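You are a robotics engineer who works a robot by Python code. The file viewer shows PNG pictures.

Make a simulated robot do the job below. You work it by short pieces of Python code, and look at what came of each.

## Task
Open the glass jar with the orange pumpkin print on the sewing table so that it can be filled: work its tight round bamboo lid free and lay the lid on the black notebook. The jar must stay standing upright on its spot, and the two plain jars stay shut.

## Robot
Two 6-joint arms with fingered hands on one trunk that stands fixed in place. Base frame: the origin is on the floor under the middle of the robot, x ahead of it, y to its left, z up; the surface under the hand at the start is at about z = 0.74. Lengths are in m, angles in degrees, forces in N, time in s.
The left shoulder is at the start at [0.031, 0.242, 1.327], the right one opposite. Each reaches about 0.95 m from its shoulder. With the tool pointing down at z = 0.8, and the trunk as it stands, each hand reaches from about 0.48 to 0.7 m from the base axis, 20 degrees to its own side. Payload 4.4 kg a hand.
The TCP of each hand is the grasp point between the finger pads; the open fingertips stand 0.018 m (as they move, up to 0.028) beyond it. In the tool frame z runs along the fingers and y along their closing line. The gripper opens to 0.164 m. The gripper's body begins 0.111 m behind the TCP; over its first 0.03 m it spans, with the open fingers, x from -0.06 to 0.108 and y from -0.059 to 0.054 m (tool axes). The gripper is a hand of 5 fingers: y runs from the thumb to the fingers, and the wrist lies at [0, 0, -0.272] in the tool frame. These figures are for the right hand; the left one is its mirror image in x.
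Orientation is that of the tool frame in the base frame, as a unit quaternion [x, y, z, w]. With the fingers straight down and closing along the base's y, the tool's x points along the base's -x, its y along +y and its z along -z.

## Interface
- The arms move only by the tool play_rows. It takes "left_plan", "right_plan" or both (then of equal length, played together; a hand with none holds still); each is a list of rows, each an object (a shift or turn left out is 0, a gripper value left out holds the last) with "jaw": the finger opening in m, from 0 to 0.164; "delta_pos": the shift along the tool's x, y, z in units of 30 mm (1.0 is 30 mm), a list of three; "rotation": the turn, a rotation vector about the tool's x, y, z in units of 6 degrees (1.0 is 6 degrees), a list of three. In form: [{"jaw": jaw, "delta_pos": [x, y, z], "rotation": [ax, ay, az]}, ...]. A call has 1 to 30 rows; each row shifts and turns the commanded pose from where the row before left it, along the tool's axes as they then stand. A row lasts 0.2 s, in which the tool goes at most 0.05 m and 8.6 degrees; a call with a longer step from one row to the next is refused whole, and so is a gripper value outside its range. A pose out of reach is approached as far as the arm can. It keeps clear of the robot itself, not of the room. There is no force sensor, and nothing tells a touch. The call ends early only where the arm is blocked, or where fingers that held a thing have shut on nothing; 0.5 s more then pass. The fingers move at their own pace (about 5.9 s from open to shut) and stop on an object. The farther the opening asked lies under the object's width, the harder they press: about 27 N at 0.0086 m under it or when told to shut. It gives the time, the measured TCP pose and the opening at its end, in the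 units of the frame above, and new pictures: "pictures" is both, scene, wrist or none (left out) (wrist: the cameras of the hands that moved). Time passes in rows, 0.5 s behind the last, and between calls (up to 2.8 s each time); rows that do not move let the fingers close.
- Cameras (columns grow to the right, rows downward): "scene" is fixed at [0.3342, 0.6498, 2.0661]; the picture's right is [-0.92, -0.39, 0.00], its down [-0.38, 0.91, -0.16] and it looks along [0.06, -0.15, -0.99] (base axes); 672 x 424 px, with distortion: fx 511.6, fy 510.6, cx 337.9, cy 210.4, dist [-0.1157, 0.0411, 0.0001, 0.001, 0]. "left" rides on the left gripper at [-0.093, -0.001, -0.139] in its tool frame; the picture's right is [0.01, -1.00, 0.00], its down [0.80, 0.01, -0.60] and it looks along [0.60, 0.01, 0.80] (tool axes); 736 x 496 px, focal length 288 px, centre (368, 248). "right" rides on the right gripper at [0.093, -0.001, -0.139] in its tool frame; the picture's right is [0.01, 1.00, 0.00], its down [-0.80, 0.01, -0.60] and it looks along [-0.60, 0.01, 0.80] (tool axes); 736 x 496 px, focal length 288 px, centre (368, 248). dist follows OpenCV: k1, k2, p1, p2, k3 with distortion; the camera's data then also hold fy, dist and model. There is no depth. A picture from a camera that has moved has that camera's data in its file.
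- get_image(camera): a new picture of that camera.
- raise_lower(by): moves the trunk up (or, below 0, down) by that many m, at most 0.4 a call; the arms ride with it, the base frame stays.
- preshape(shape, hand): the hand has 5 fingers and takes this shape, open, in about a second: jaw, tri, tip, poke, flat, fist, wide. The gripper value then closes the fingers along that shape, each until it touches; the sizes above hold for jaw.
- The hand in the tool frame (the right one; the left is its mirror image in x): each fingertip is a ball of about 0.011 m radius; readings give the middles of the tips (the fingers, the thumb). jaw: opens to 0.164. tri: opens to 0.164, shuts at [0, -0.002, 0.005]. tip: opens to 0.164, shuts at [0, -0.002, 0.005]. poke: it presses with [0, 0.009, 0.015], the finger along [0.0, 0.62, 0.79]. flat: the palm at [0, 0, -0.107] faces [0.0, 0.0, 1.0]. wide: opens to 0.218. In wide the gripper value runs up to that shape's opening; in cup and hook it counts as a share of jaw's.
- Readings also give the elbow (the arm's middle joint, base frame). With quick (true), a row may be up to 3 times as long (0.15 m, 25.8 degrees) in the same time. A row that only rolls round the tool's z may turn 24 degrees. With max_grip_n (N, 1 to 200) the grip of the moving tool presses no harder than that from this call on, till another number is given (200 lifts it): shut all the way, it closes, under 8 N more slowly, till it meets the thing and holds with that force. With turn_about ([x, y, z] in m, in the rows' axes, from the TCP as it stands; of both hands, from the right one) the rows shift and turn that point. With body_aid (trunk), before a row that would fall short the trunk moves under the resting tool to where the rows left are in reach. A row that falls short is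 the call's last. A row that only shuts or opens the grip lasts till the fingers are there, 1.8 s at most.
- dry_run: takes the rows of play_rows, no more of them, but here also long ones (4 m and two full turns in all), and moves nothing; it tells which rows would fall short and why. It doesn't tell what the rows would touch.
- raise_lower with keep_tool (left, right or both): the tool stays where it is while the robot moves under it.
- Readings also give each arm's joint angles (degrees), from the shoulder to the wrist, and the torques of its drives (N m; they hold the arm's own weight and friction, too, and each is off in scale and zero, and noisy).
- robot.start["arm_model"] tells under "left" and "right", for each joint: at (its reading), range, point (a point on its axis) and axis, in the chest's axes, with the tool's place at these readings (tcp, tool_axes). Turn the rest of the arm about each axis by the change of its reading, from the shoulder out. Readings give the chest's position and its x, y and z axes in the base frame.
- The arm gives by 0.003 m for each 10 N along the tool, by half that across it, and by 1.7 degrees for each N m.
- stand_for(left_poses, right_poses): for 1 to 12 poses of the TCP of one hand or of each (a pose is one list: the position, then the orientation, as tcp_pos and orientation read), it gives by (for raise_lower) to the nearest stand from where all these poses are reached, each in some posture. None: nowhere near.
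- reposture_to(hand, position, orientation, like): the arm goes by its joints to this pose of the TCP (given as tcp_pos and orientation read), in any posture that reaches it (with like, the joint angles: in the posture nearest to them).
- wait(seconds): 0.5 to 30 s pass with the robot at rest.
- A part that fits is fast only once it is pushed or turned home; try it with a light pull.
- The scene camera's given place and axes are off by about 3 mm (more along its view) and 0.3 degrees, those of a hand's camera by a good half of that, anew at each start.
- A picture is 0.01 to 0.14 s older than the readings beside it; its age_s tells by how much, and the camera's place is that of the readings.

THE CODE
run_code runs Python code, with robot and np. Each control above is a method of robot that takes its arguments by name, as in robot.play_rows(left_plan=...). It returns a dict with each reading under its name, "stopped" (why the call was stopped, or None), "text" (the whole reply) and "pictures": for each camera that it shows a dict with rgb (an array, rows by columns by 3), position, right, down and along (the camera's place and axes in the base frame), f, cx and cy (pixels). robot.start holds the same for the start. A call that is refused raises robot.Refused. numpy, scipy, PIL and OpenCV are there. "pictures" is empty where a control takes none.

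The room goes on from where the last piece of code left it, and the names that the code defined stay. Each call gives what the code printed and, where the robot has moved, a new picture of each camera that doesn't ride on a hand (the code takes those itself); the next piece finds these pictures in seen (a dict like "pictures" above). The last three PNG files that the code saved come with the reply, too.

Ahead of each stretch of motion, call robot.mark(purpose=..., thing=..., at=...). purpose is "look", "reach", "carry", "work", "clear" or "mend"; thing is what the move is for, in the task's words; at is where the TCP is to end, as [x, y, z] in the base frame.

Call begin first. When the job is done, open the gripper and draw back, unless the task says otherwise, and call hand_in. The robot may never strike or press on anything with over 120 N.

Request:
begin()

```text
The code runs in /workdir/runs/start0.
time_s: 0.0
left_tcp_pos: [0.4795, 0.5045, 1.026]
left_orientation: [0.0, 1.0, -0.001, 0.0]
left_gripper_width: 0.164
left_shape: jaw
left_fingertips: [[-0.0429, 0.0925, 0.0053], [-0.0138, 0.0935, 0.0059], [0.0145, 0.093, 0.0063], [0.0432, 0.0932, 0.0058], [-0.0006, -0.097, 0.0031]]
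left_joint angles: [25.1, 58.7, 0.0, 93.5, 61.5, -115.1, 101.1]
left_joint torques: [18.7, 11.25, 0.73, 2.94, -0.35, -0.09, 0.15]
left_elbow: [0.1698, 0.5346, 1.1789]
right_tcp_pos: [0.6144, 0.0203, 1.0006]
right_orientation: [0.0, 1.0, 0.0, -0.001]
right_gripper_width: 0.1641
right_shape: jaw
right_fingertips: [[0.0426, 0.0934, 0.0067], [0.0146, 0.0927, 0.0069], [-0.0139, 0.0927, 0.0072], [-0.0431, 0.0922, 0.0067], [-0.0003, -0.096, 0.0034]]
right_joint angles: [61.4, -10.9, 0.0, 58.5, 2.7, -114.9, -64.3]
right_joint torques: [24.32, -1.97, 3.95, 9.13, 0.43, 0.43, 0.62]
right_elbow: [0.3253, -0.1142, 1.169]
trunk travel left (down, up): [-0.577, 0.165]
chest position: [0.0102, 0.0053, 1.3246]
chest axes: [[0.9999, 0.0004, -0.0133], [-0.0004, 1.0, -0.004], [0.0133, 0.004, 0.9999]]
at 0 s; pictures: scene
```

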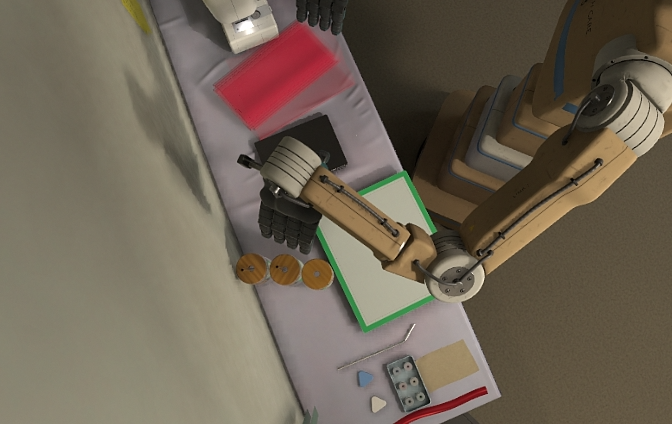

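```python
from PIL import Image
import json
print(robot.start.keys())
print(robot.start['arm_model'])
P={}
for c in ['scene','left','right']:
    r=robot.get_image(camera=c)
    p=r['pictures'][c]; P[c]=p
    print({k:v for k,v in p.items() if k!='rgb'})
    im=Image.fromarray(p['rgb'])
    if c=='scene': im=im.resize((1344,848),Image.LANCZOS)
    im.save(c+'0.png')
```

```text
dict_keys(['stopped', 'text', 'time_s', 'left_tcp_pos', 'left_orientation', 'left_gripper_width', 'left_shape', 'left_fingertips', 'left_joint angles', 'left_joint torques', 'left_elbow', 'right_tcp_pos', 'right_orientation', 'right_gripper_width', 'right_shape', 'right_fingertips', 'right_joint angles', 'right_joint torques', 'right_elbow', 'trunk travel left (down, up)', 'chest position', 'chest axes', 'pictures', 'arm_model'])
{'left': {'at': [25.13, 58.69, 0.0, 93.53, 61.5, -115.06, 101.15], 'range': [[-66.0, 170.0], [-23.0, 147.0], [0.0, 0.0], [2.0, 144.0], [-164.0, 164.0], [-115.0, 115.0], [-172.0, 172.0]], 'point': [[0.0111, 0.1651, 0.0018], [0.0201, 0.2365, 0.004], [0.0542, 0.3251, -0.0433], [0.1615, 0.5279, -0.1411], [0.2651, 0.5347, -0.1083], [0.4606, 0.4951, -0.0111], [0.4616, 0.4955, -0.0661]], 'axis': [[0.002, -0.9541, -0.2993], [0.9026, -0.1271, 0.4113], [0.0, 0.0, 0.0], [0.2868, -0.535, -0.7947], [-0.8811, 0.1783, -0.4381], [-0.1937, -0.981, -0.0099], [-0.0176, -0.0066, 0.9998]], 'slides': [False, False, False, False, False, False, False], 'tcp': [0.4654, 0.4969, -0.2831], 'tool_axes': [[-0.9998, 0.0005, -0.0176], [0.0004, 1.0, 0.0066], [0.0176, 0.0066, -0.9998]]}, 'right': {'at': [61.38, -10.89, 0.0, 58.53, 2.74, -114.89, -64.33], 'range': [[-66.0, 170.0], [-23.0, 147.0], [0.0, 0.0], [2.0, 144.0], [-164.0, 164.0], [-115.0, 115.0], [-172.0, 172.0]], 'point': [[0.0111, -0.1757, 0.0004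], [0.0297, -0.2445, 0.0108], [0.1122, -0.2098, -0.046], [0.3194, -0.1209, -0.1528], [0.4169, -0.0758, -0.1346], [0.5966, 0.0105, -0.0372], [0.5977, 0.0109, -0.0922]], 'axis': [[-0.0019, -0.9565, 0.2917], [-0.4733, -0.2561, -0.8429], [0.0, 0.0, 0.0], [0.4129, -0.9097, 0.0445], [0.8099, 0.3891, 0.439], [0.4324, -0.9017, 0.0016], [0.0188, 0.0072, -0.9998]], 'slides': [False, False, False, False, False, False, False], 'tcp': [0.6017, 0.0125, -0.3091], 'tool_axes': [[-0.9998, 0.0011, -0.0188], [0.0009, 1.0, 0.0073], [0.0188, 0.0072, -0.9998]]}}
{'position': array([0.3342, 0.6498, 2.0661]), 'right': array([-0.9217, -0.3879,  0.    ]), 'down': array([-0.3829,  0.9098, -0.1604]), 'along': array([ 0.0622, -0.1478, -0.9871]), 'f': 511.6, 'cx': 337.9, 'cy': 210.4, 'fy': 510.6, 'dist': array([-1.157e-01,  4.110e-02,  1.000e-04,  1.000e-03,  0.000e+00]), 'model': 'radial', 'age_s': 0.123}
{'position': array([0.5711, 0.5062, 1.1642]), 'right': array([-0.012 , -0.9999,  0.0021]), 'down': array([-0.7986,  0.0108,  0.6018]), 'along': array([-0.6018,  0.0056, -0.7986]), 'f': 287.9, 'cx': 368.0, 'cy': 248.0, 'age_s': 0.112}
{'position': array([0.5228, 0.0196, 1.1396]), 'right': array([-0.0108,  0.9999,  0.0018]), 'down': array([0.8006, 0.0076, 0.5991]), 'along': array([ 0.599 ,  0.008 , -0.8007]), 'f': 287.9, 'cx': 368.0, 'cy': 248.0, 'age_s': 0.122}
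at 0 s; pictures: scene0.png, left0.png, right0.png
```

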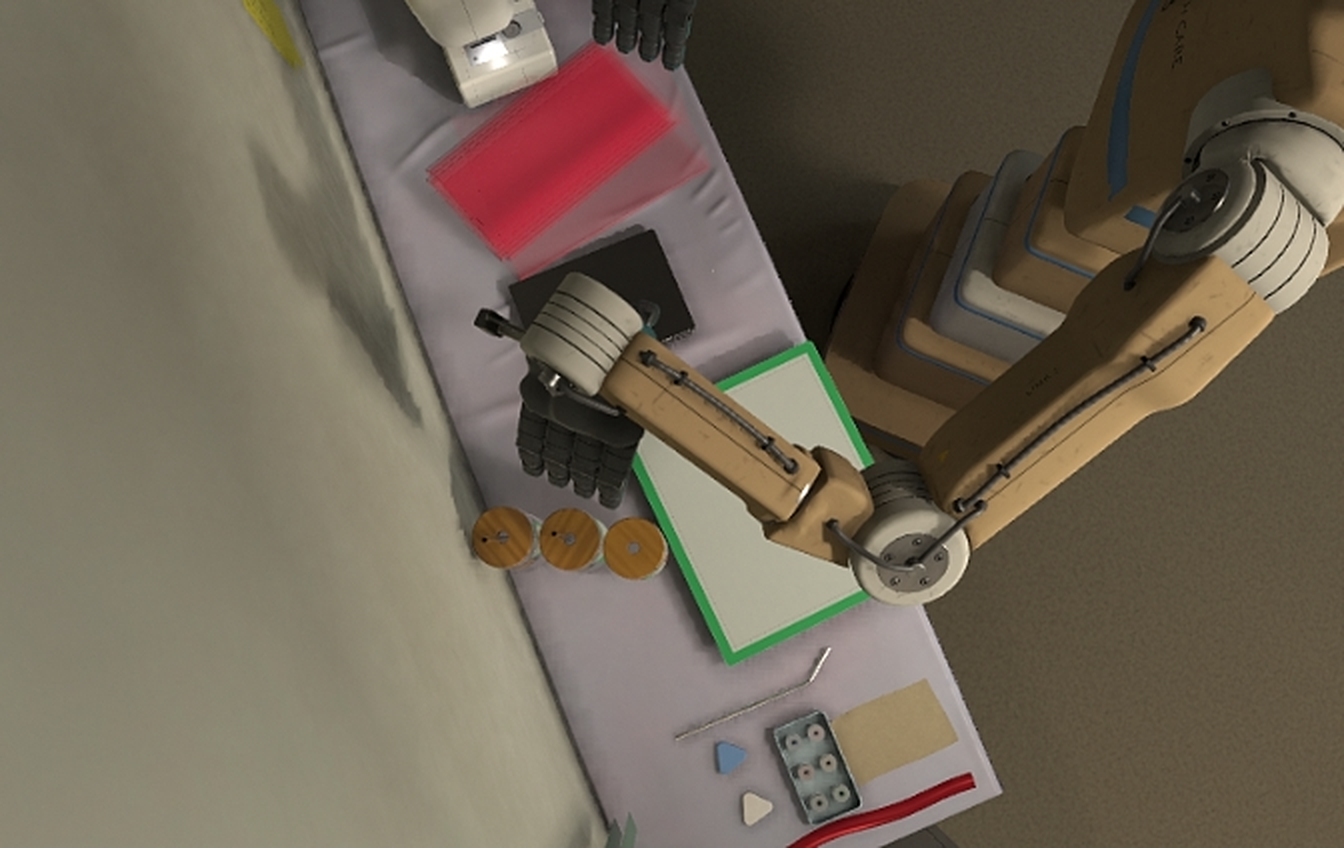

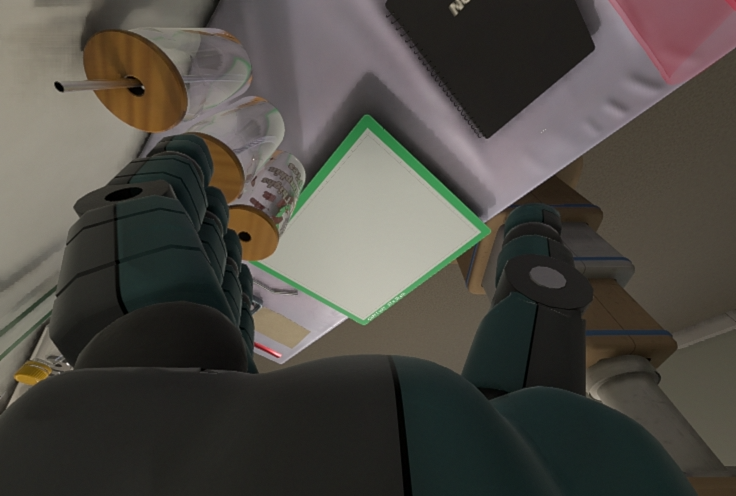

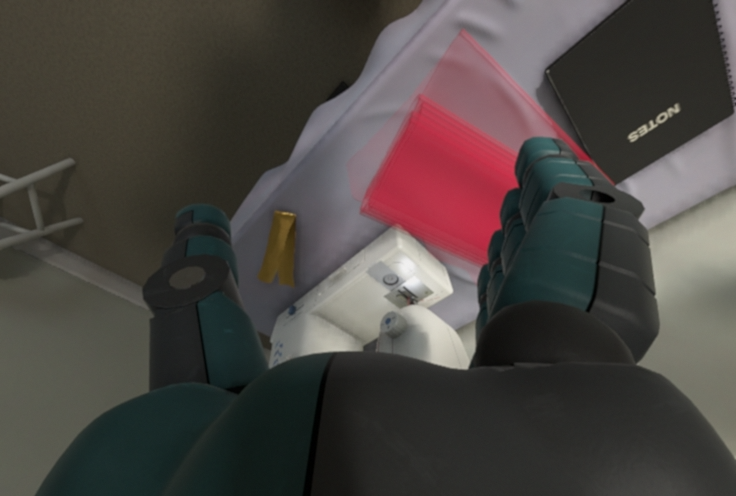

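```python
import cv2
def crop(p,box,s,name):
    im=Image.fromarray(p['rgb']).crop(box); im=im.resize((im.width*s,im.height*s),Image.BICUBIC); im.save(name)
crop(P['left'],(190,120,330,280),7,'a.png')
crop(P['scene'],(220,230,360,310),9,'b.png')
crop(P['left'],(40,10,320,280),4,'c.png')
```

```text
at 0 s; pictures: a.png, b.png, c.png
```

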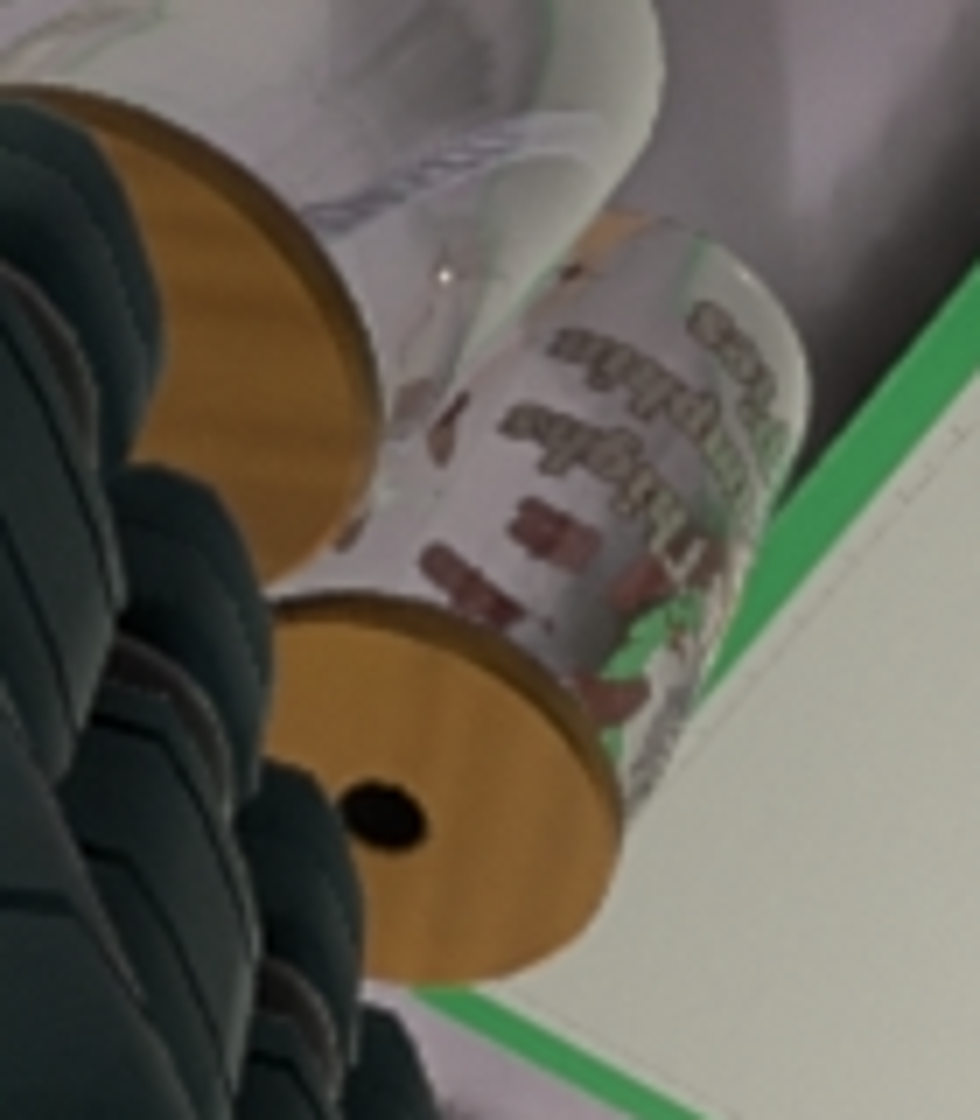

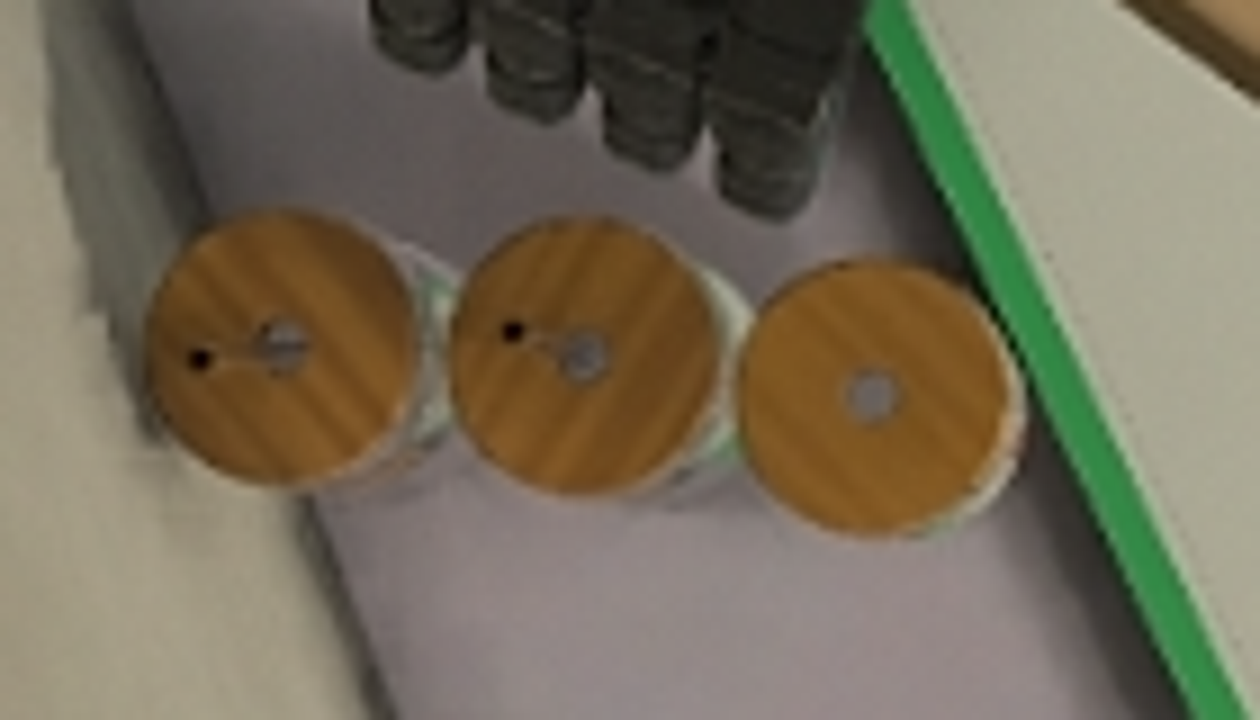

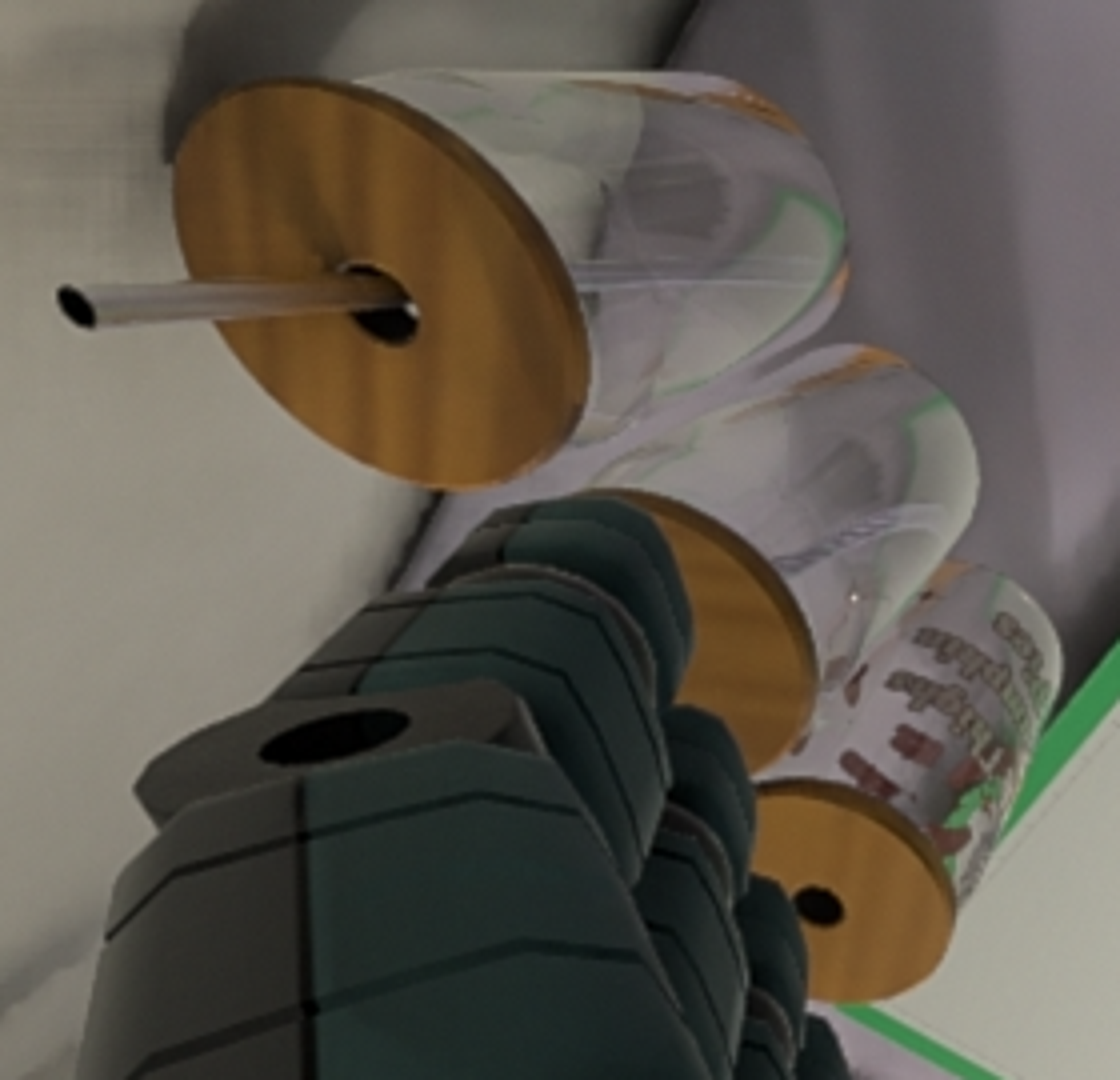

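```python
from scipy.spatial.transform import Rotation as Rot
from scipy.optimize import least_squares
np.set_printoptions(precision=4,suppress=True,linewidth=160)
def ray(p,u,v):
    fy=p.get('fy',p['f'])
    if 'dist' in p:
        K=np.array([[p['f'],0,p['cx']],[0,fy,p['cy']],[0,0,1]])
        x,y=cv2.undistortPointsIter(np.array([[[u,v]]],float),K,np.array(p['dist']),None,None,(3,50,1e-9))[0,0]
    else: x,y=(u-p['cx'])/p['f'],(v-p['cy'])/fy
    d=np.array(p['along'])+x*np.array(p['right'])+y*np.array(p['down'])
    return np.array(p['position']),d/np.linalg.norm(d)
def proj(p,X):
    X=np.atleast_2d(X)-np.array(p['position'])
    x=X@p['right'];y=X@p['down'];z=X@p['along']
    x=x/z;y=y/z
    if 'dist' in p:
        k1,k2,p1,p2,k3=p['dist'];r2=x*x+y*y;k=1+k1*r2+k2*r2**2+k3*r2**3
        x,y=x*k+2*p1*x*y+p2*(r2+2*x*x),y*k+p1*(r2+2*y*y)+2*p2*x*y
    return np.c_[p['cx']+p['f']*x,p['cy']+p.get('fy',p['f'])*y]
def onz(p,u,v,z):
    o,d=ray(p,u,v);return o+d*(z-o[2])/d[2]
def tri(*obs):
    A=np.zeros((3,3));b=np.zeros(3);R=[]
    for p,u,v in obs:
        o,d=ray(p,u,v);M=np.eye(3)-np.outer(d,d);A+=M;b+=M@o;R.append((o,M))
    X=np.linalg.solve(A,b)
    return X,[round(float(np.linalg.norm(M@(X-o))),4) for o,M in R]
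S,L,Rr=P['scene'],P['left'],P['right']
def c2(box,s,u,v): return box[0]+(u+.5)/s-.5,box[1]+(v+.5)/s-.5
print('hole',tri((S,*c2((220,230),9,873,397)),(L,*c2((190,120),7,383,817))))
print('hole far',tri((S,*c2((220,230),9,281,347)),(L,*c2((40,10),4,378,303))))
print('straw far',tri((S,*c2((220,230),9,200,358)),(L,*c2((40,10),4,77,306))))
print('board c1',tri((S,404.5,171),(L,490,230)))
print('nb c',tri((S,326.5,114.5),(L,595,46),(Rr,545,70)))
print('nb c2',tri((S,347,164),(L,487,138)))
crop(S,(230,90,450,340),5,'a.png')
crop(L,(230,90,510,380),4,'b.png')
```

```text
hole (array([0.3981, 0.6328, 0.9161]), [0.0053, 0.0053])
hole far (array([0.5382, 0.6762, 0.9229]), [0.0035, 0.0035])
straw far (array([0.5453, 0.6845, 0.9735]), [0.0026, 0.0026])
board c1 (array([0.294 , 0.2915, 0.7473]), [0.0055, 0.0055])
nb c (array([0.5525, 0.2267, 0.7423]), [0.0076, 0.0051, 0.0041])
nb c2 (array([0.4437, 0.3265, 0.7259]), [0.0041, 0.0041])
at 0 s; pictures: a.png, b.png
```

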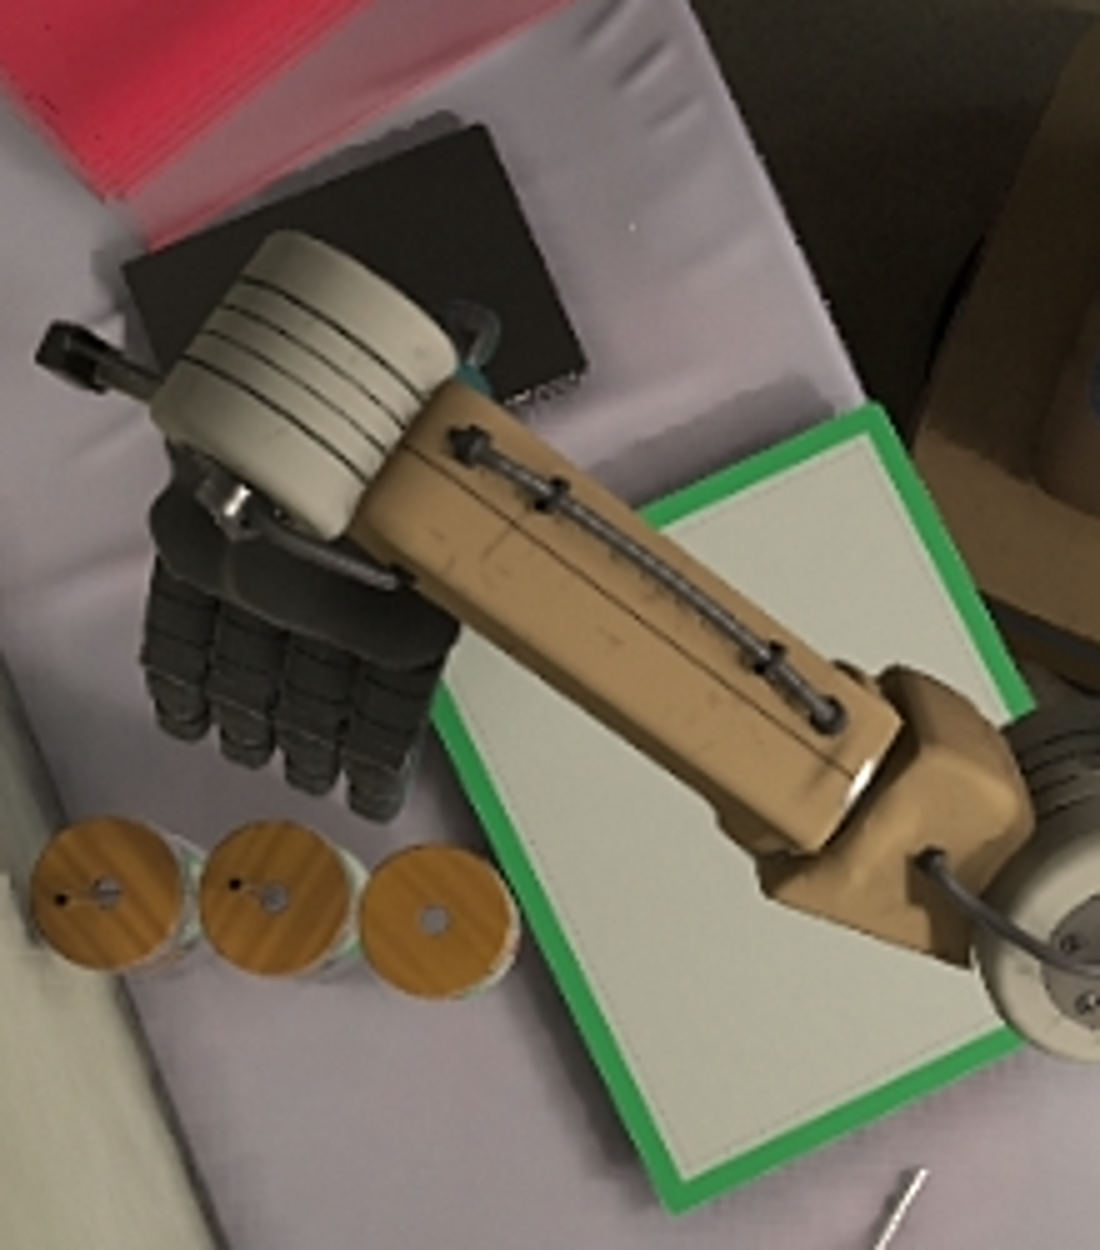

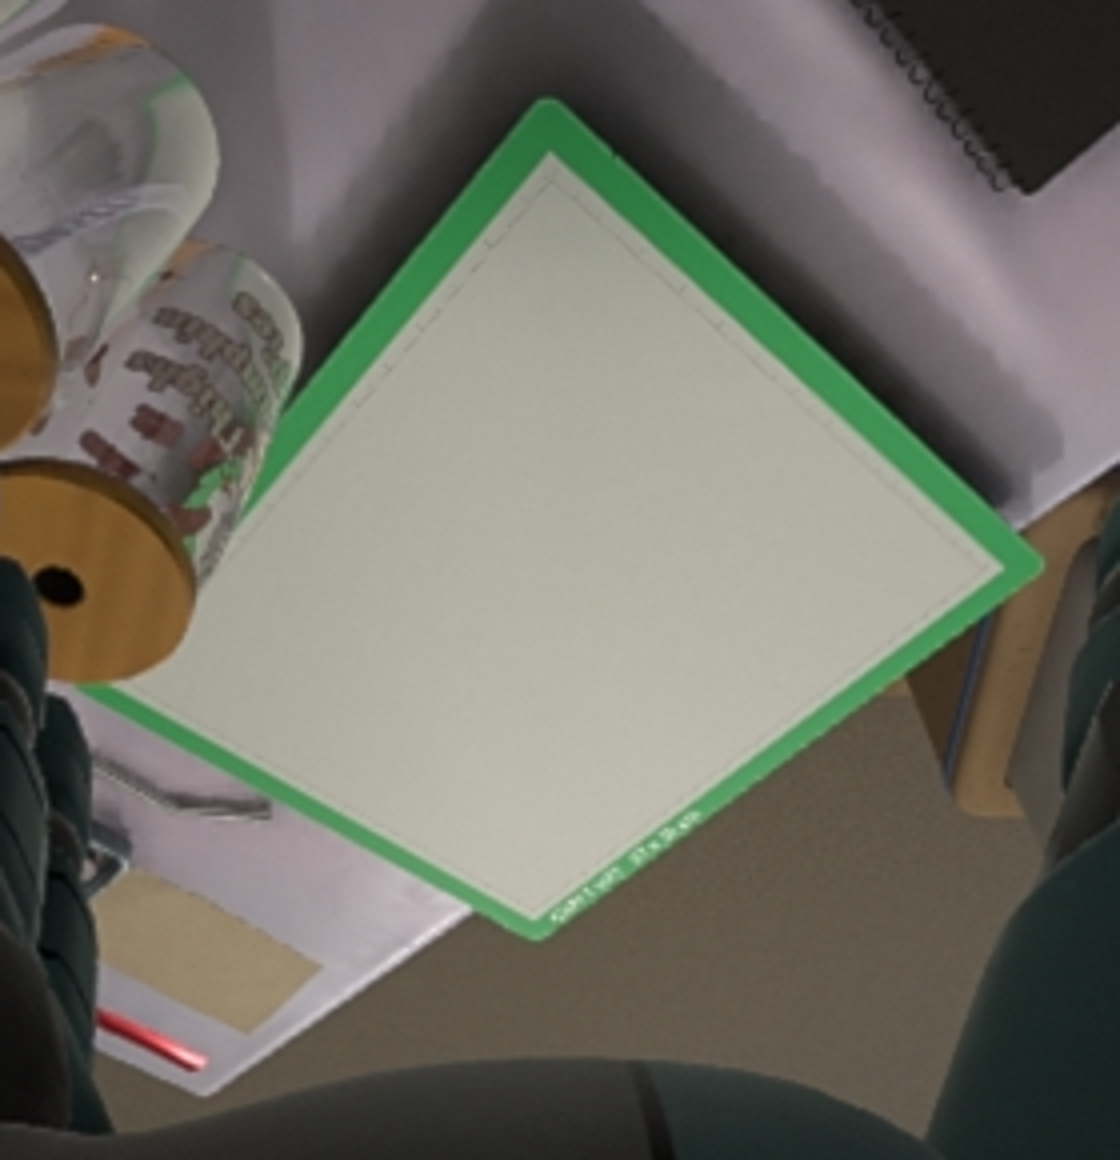

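```python
crop(L,(370,0,736,200),4,'a.png')
crop(Rr,(340,0,736,330),3,'b.png')
crop(S,(190,0,380,180),7,'c.png')
```

```text
at 0 s; pictures: a.png, b.png, c.png
```

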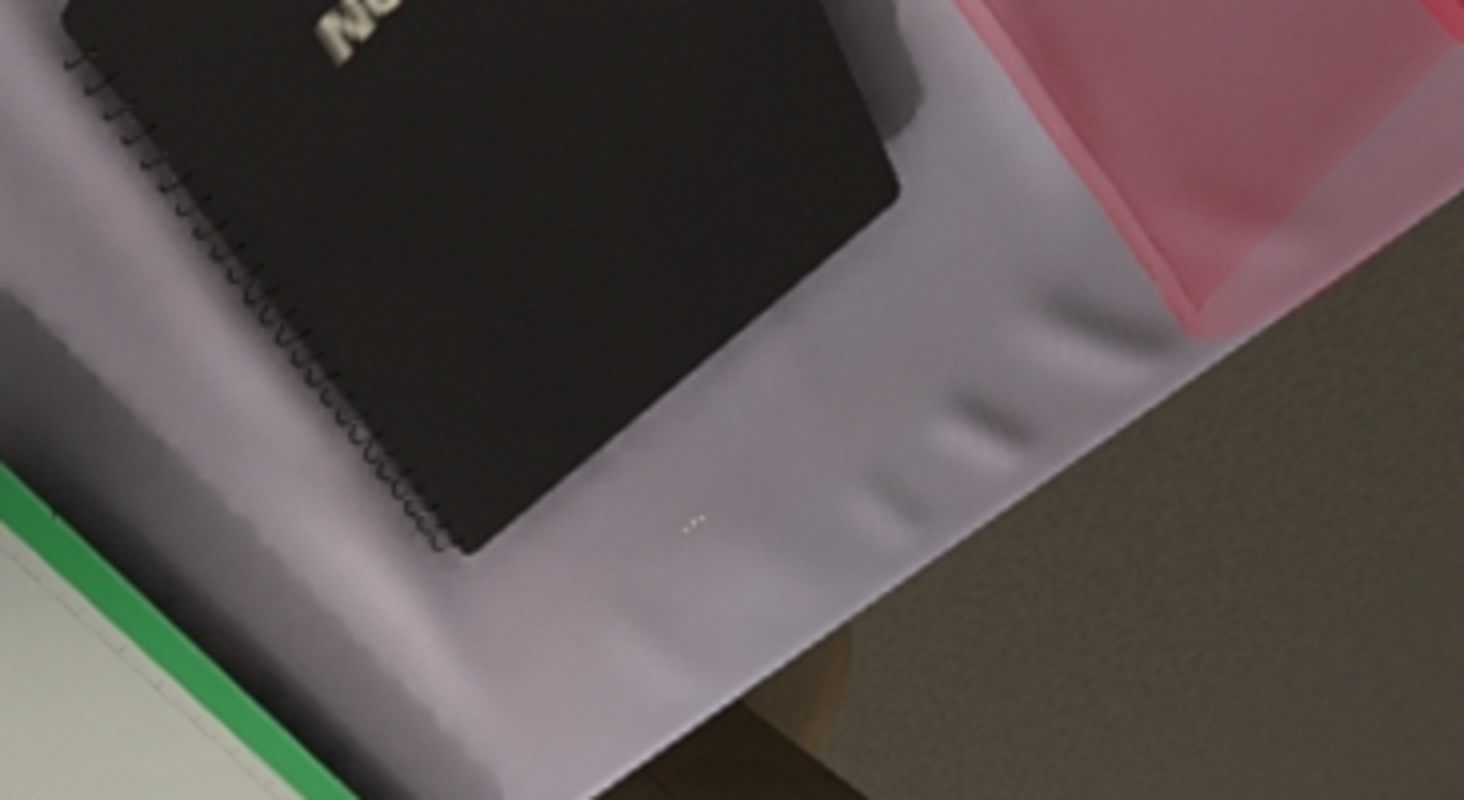

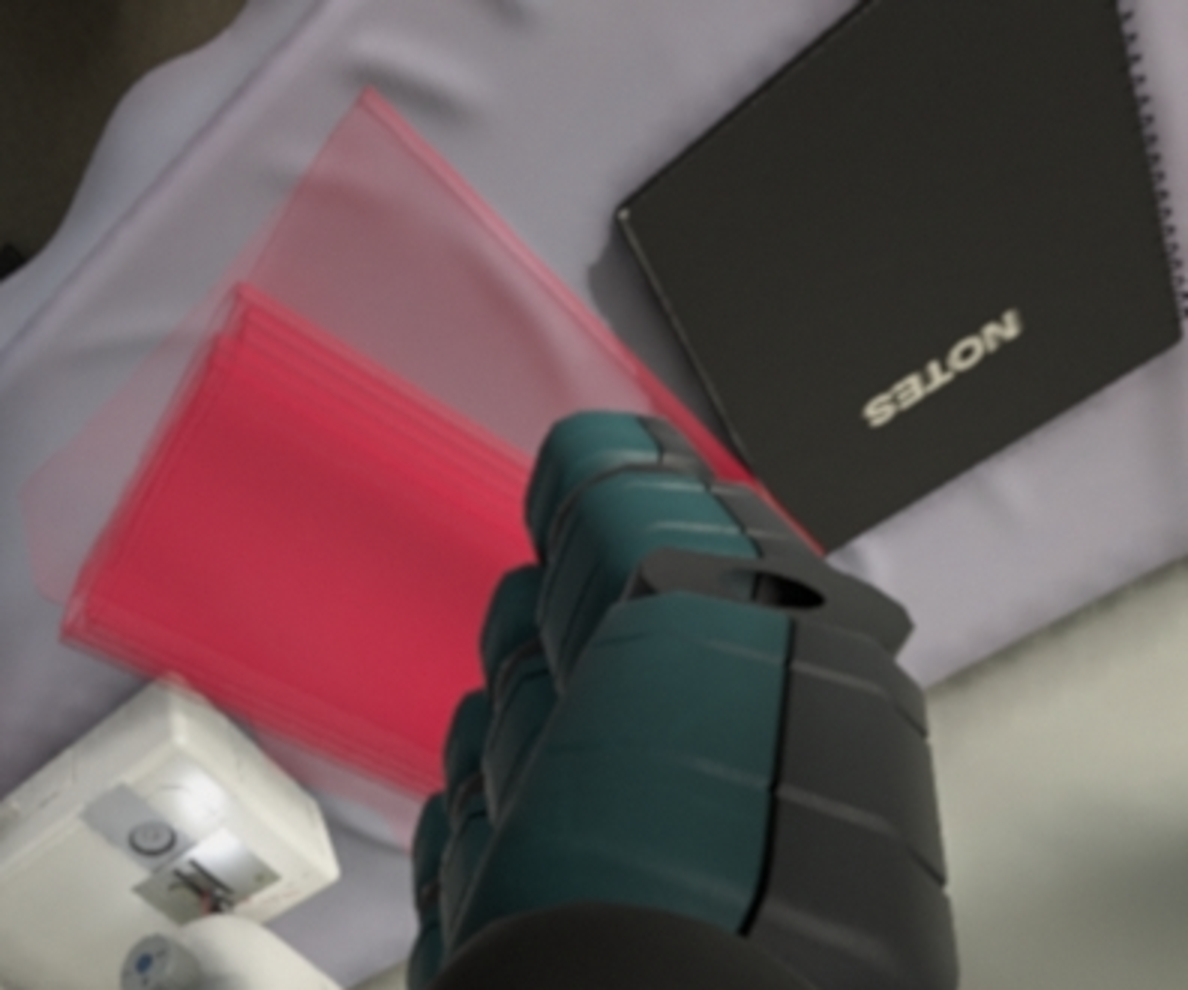

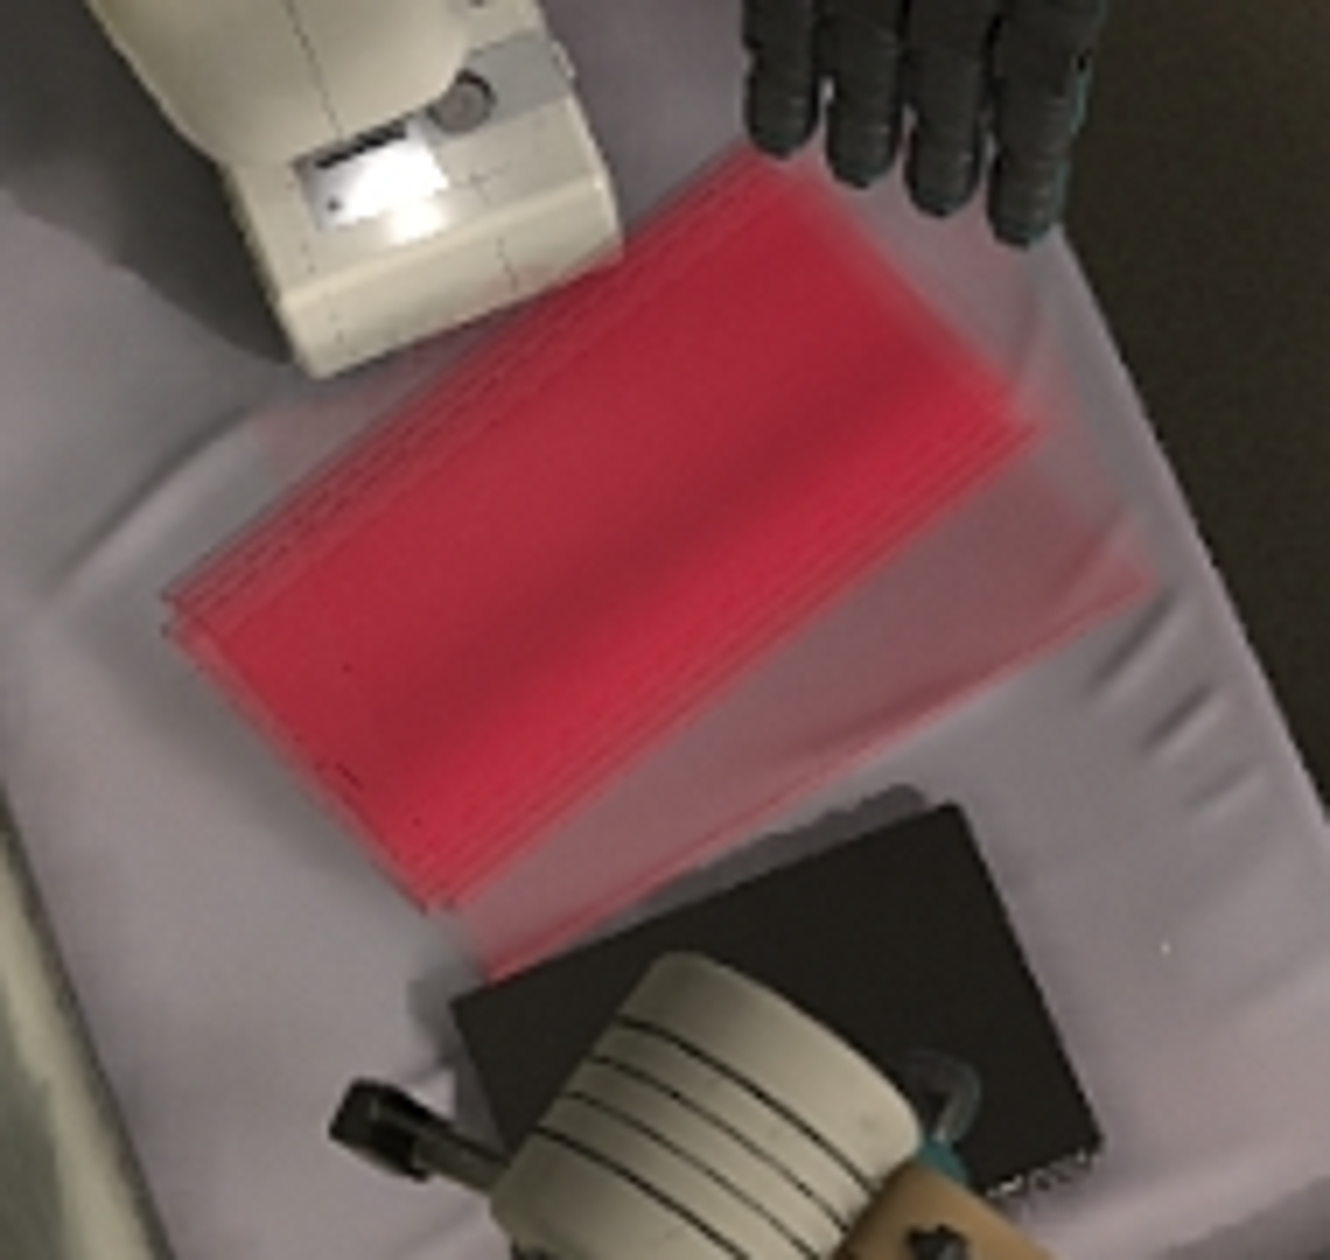

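```python
crop(S,(320,280,520,424),7,'a.png')
crop(L,(235,250,375,370),9,'b.png')
```

```text
at 0 s; pictures: a.png, b.png
```

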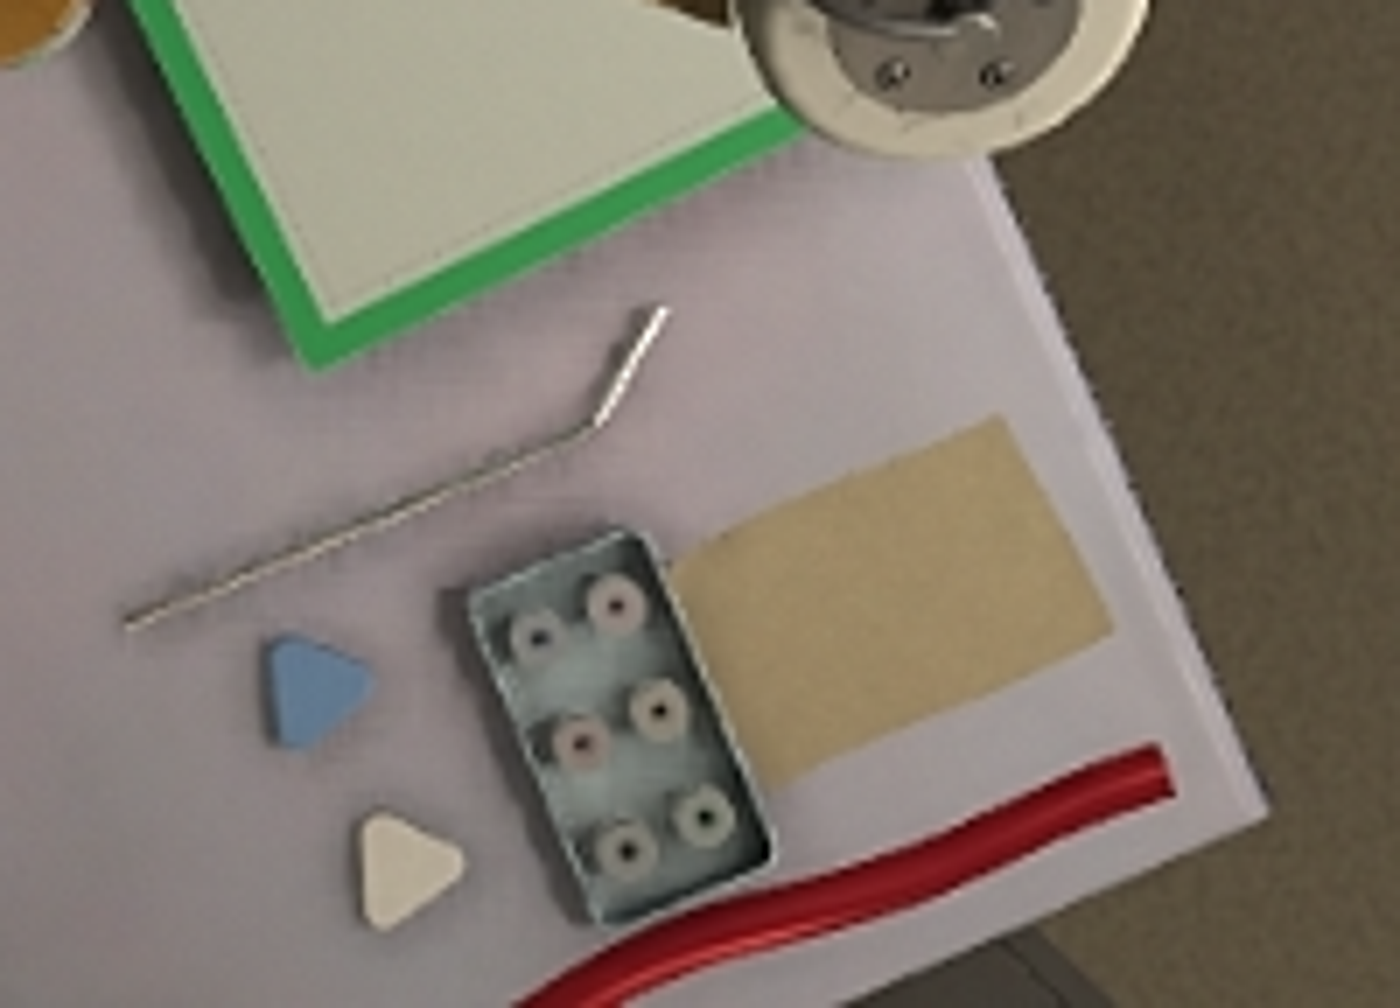

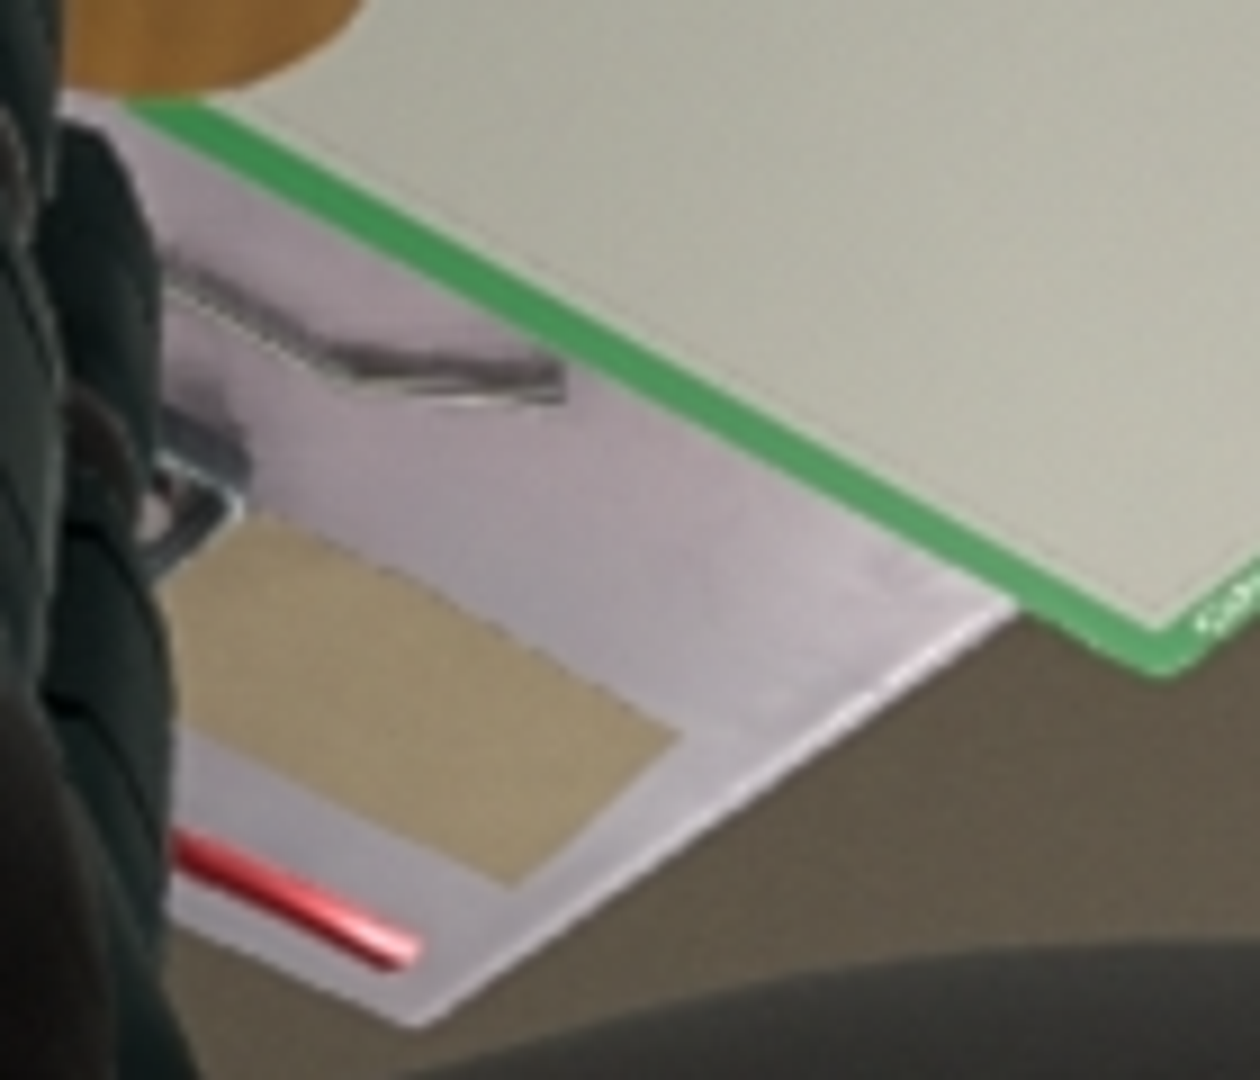

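```python
pics={'S0':('scene',S),'L0':('left',L),'R0':('right',Rr)}
obs={
'hole':{'S0':c2((220,230),9,873,397),'L0':c2((190,120),7,383,817)},
'holefar':{'S0':c2((220,230),9,281,347),'L0':c2((40,10),4,378,303)},
'strawfar':{'S0':c2((220,230),9,200,358),'L0':c2((40,10),4,77,306)},
'boardin':{'S0':c2((230,90),5,866,433),'L0':c2((230,90),4,1004,568)},
'speck':{'S0':c2((190,0),7,1165,947),'L0':c2((370,0),4,693,523)},
'nb1':{'S0':c2((190,0),7,959,802),'L0':c2((370,0),4,903,196),'R0':c2((340,0),3,626,213)},
'nb2':{'S0':c2((190,0),7,1104,1146),'L0':c2((370,0),4,468,558)},
'nb3':{'L0':c2((370,0),4,62,24),'R0':c2((340,0),3,1183,339)},
'pap1':{'S0':c2((320,280),7,1001,412),'L0':c2((235,250),9,685,735)},
'pap2':{'S0':c2((320,280),7,1115,631),'L0':c2((235,250),9,513,891)},
'tabc':{'S0':c2((320,280),7,1270,812),'L0':c2((235,250),9,415,1031)},
'strawend':{'S0':c2((320,280),7,664,308),'L0':c2((235,250),9,565,393)},
'red1':{'S0':c2((190,0),7,1158,588),'L0':c2((370,0),4,1200,342),'R0':c2((340,0),3,368,86)},
'bobbin':{'S0':c2((190,0),7,462,101),'R0':c2((340,0),3,152,838)},
'N':{'L0':c2((370,0),4,343,35),'R0':c2((340,0),3,1000,328)},
}
def corr(p,d):
    M=np.c_[p['right'],p['down'],p['along']]
    U,_,Vt=np.linalg.svd(M);M=U@Vt
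    M2=M@Rot.from_rotvec(d[3:]).as_matrix()
    q=dict(p);q['position']=np.array(p['position'])+M@d[:3];q['right'],q['down'],q['along']=M2.T
    return q
cams=['scene','left','right']
sig={'scene':np.r_[.003,.003,.005,[np.radians(.3)]*3],'left':np.r_[[.0018]*3,[np.radians(.2)]*3],'right':np.r_[[.0018]*3,[np.radians(.2)]*3]}
def BA(verbose=True):
    names=list(obs)
    X0=np.array([tri(*[(pics[k][1],*uv) for k,uv in obs[n].items()])[0] for n in names])
    def res(x):
        D={c:x[6*i:6*i+6] for i,c in enumerate(cams)}
        X=x[18:].reshape(-1,3);r=[D[c]/sig[c] for c in cams]
        C={k:corr(p,D[c]) for k,(c,p) in pics.items()}
        for n,Xi in zip(names,X):
            for k,uv in obs[n].items(): r.append((proj(C[k],Xi)[0]-uv)/.5)
        return np.concatenate(r)
    s=least_squares(res,np.r_[np.zeros(18),X0.ravel()],loss='soft_l1',f_scale=2,x_scale=.003)
    D={c:s.x[6*i:6*i+6] for i,c in enumerate(cams)}
    X=dict(zip(names,s.x[18:].reshape(-1,3)))
    if verbose:
        for c in cams: print(c,D[c][:3],np.degrees(D[c][3:]))
        for n in names: print(n,X[n],[np.round(proj(corr(pics[k][1],D[pics[k][0]]),X[n])[0]-uv,1) for k,uv in obs[n].items()])
    return D,X
D,X=BA()
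```

```text
scene [-0.0003  0.0016  0.0019] [-0.3299 -0.3792  0.2405]
left [ 0.0002 -0.0015 -0.0011] [ 0.0081  0.1273 -0.142 ]
right [-0.0002 -0.0012 -0.0013] [ 0.1337  0.0349 -0.0878]
hole [0.3997 0.6386 0.9116] [array([ 0.1, -0.1]), array([-0.1, -0. ])]
holefar [0.5414 0.6848 0.9126] [array([ 0.1, -0. ]), array([-0., -0.])]
strawfar [0.548  0.693  0.9654] [array([0.4, 0. ]), array([-0. , -0.1])]
boardin [0.2998 0.3166 0.7581] [array([ 0. , -0.2]), array([-0.1,  0. ])]
speck [0.4567 0.2537 0.7315] [array([0.1, 0.7]), array([ 0.2, -0.1])]
nb1 [0.5535 0.2321 0.7447] [array([-0.4, -0.3]), array([-0.1,  0.4]), array([-0.1,  0.2])]
nb2 [0.4484 0.3368 0.7429] [array([-0. , -0.1]), array([-0.1,  0. ])]
nb3 [0.5956 0.4856 0.7446] [array([ 0. , -0.1]), array([ 0. , -0.1])]
pap1 [0.0003 0.647  0.7333] [array([-0. ,  0.1]), array([0.1, 0. ])]
pap2 [-0.0672  0.7044  0.7346] [array([ 0.1, -0.1]), array([-0.1, -0. ])]
tabc [-0.1446  0.7458  0.731 ] [array([-0.4,  0.4]), array([0.6, 0.2])]
strawend [0.129  0.6588 0.7327] [array([-0.1,  0.1]), array([0.1, 0. ])]
red1 [0.515 0.122 0.748] [array([-0.2, -0.3]), array([-0.1, -0.2]), array([ 0. , -0.2])]
bobbin [0.8332 0.0591 0.8027] [array([0. , 0.1]), array([-0. ,  0.1])]
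N [0.5926 0.4065 0.7435] [array([ 0., -0.]), array([ 0. , -0.1])]
at 0 s; pictures: none, as the robot has not moved
```

```python
Sc,Lc,Rc=corr(S,D['scene']),corr(L,D['left']),corr(Rr,D['right'])
def ortho(p,z,x0=-0.2,x1=1.0,y0=-0.1,y1=1.1,s=900):
    # up = +x, left = +y
    H=int((x1-x0)*s);W=int((y1-y0)*s)
    xs=x1-np.arange(H)/s;ys=y1-np.arange(W)/s
    G=np.stack(np.meshgrid(xs,ys,indexing='ij'),-1).reshape(-1,2)
    uv=proj(p,np.c_[G,np.full(len(G),z)]).reshape(H,W,2).astype(np.float32)
    im=cv2.remap(p['rgb'],uv[...,0],uv[...,1],cv2.INTER_CUBIC)
    for x in np.arange(np.ceil(x0*10),x1*10)/10:
        r=int((x1-x)*s);cv2.line(im,(0,r),(W,r),(0,200,255),1);cv2.putText(im,'x%.1f'%x,(2,r-2),0,.45,(255,255,0))
    for y in np.arange(np.ceil(y0*10),y1*10)/10:
        c=int((y1-y)*s);cv2.line(im,(c,0),(c,H),(0,200,255),1);cv2.putText(im,'y%.1f'%y,(c+2,12),0,.45,(255,255,0))
    return im
Image.fromarray(ortho(Sc,0.74)).save('a.png')
zt=0.912
for uv in [(740,397),(1010,397),(873,260),(873,538)]:
    q=onz(Sc,*c2((220,230),9,*uv),zt);print(q,np.linalg.norm(q-X['hole']))
mid=onz(Sc,*c2((220,230),9,583,357),zt);print('mid',mid,np.linalg.norm(mid-X['hole']))
print('midstraw',onz(Sc,*c2((220,230),9,513,331),0.9654))
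def circ(c,r,z,n=120):
    t=np.linspace(0,2*np.pi,n);return np.c_[c[0]+r*np.cos(t),c[1]+r*np.sin(t),np.full(n,z)]
def overlay(p,box,s,curves,name):
    im=np.array(Image.fromarray(p['rgb']).crop(box).resize(((box[2]-box[0])*s,(box[3]-box[1])*s),Image.BICUBIC))
    cols=[(255,0,0),(0,255,0),(0,128,255),(255,255,0),(255,0,255),(0,255,255)]
    for i,c in enumerate(curves):
        uv=(proj(p,c)+.5-np.array(box[:2]))*s-.5
        for u,v in uv:
            if abs(u)<1e4 and abs(v)<1e4: cv2.circle(im,(int(round(u)),int(round(v))),1,cols[i%6],-1)
    Image.fromarray(im).save(name)
J=X['hole'];F=X['holefar']
cv=[]
overlay(Lc,(70,10,320,280),5,[np.r_[circ(J,.035,zt),circ(mid,.035,zt),circ(F,.035,zt)],np.r_[circ(J,.035,zt-.008),circ(mid,.035,zt-.008),circ(F,.035,zt-.008)],np.r_[circ(J,.035,.735),circ(mid,.035,.735),circ(F,.035,.735)]],'b.png')
```

```text
[0.4305 0.6517 0.912 ] 0.03341296339009373
[0.3684 0.6257 0.912 ] 0.033885195270527274
[0.4132 0.6074 0.912 ] 0.03400861005280399
[0.3863 0.671  0.912 ] 0.03510203967186267
mid [0.4706 0.6577 0.912 ] 0.07342242710335789
midstraw [0.4822 0.6582 0.9654]
at 0 s; pictures: a.png, b.png
```

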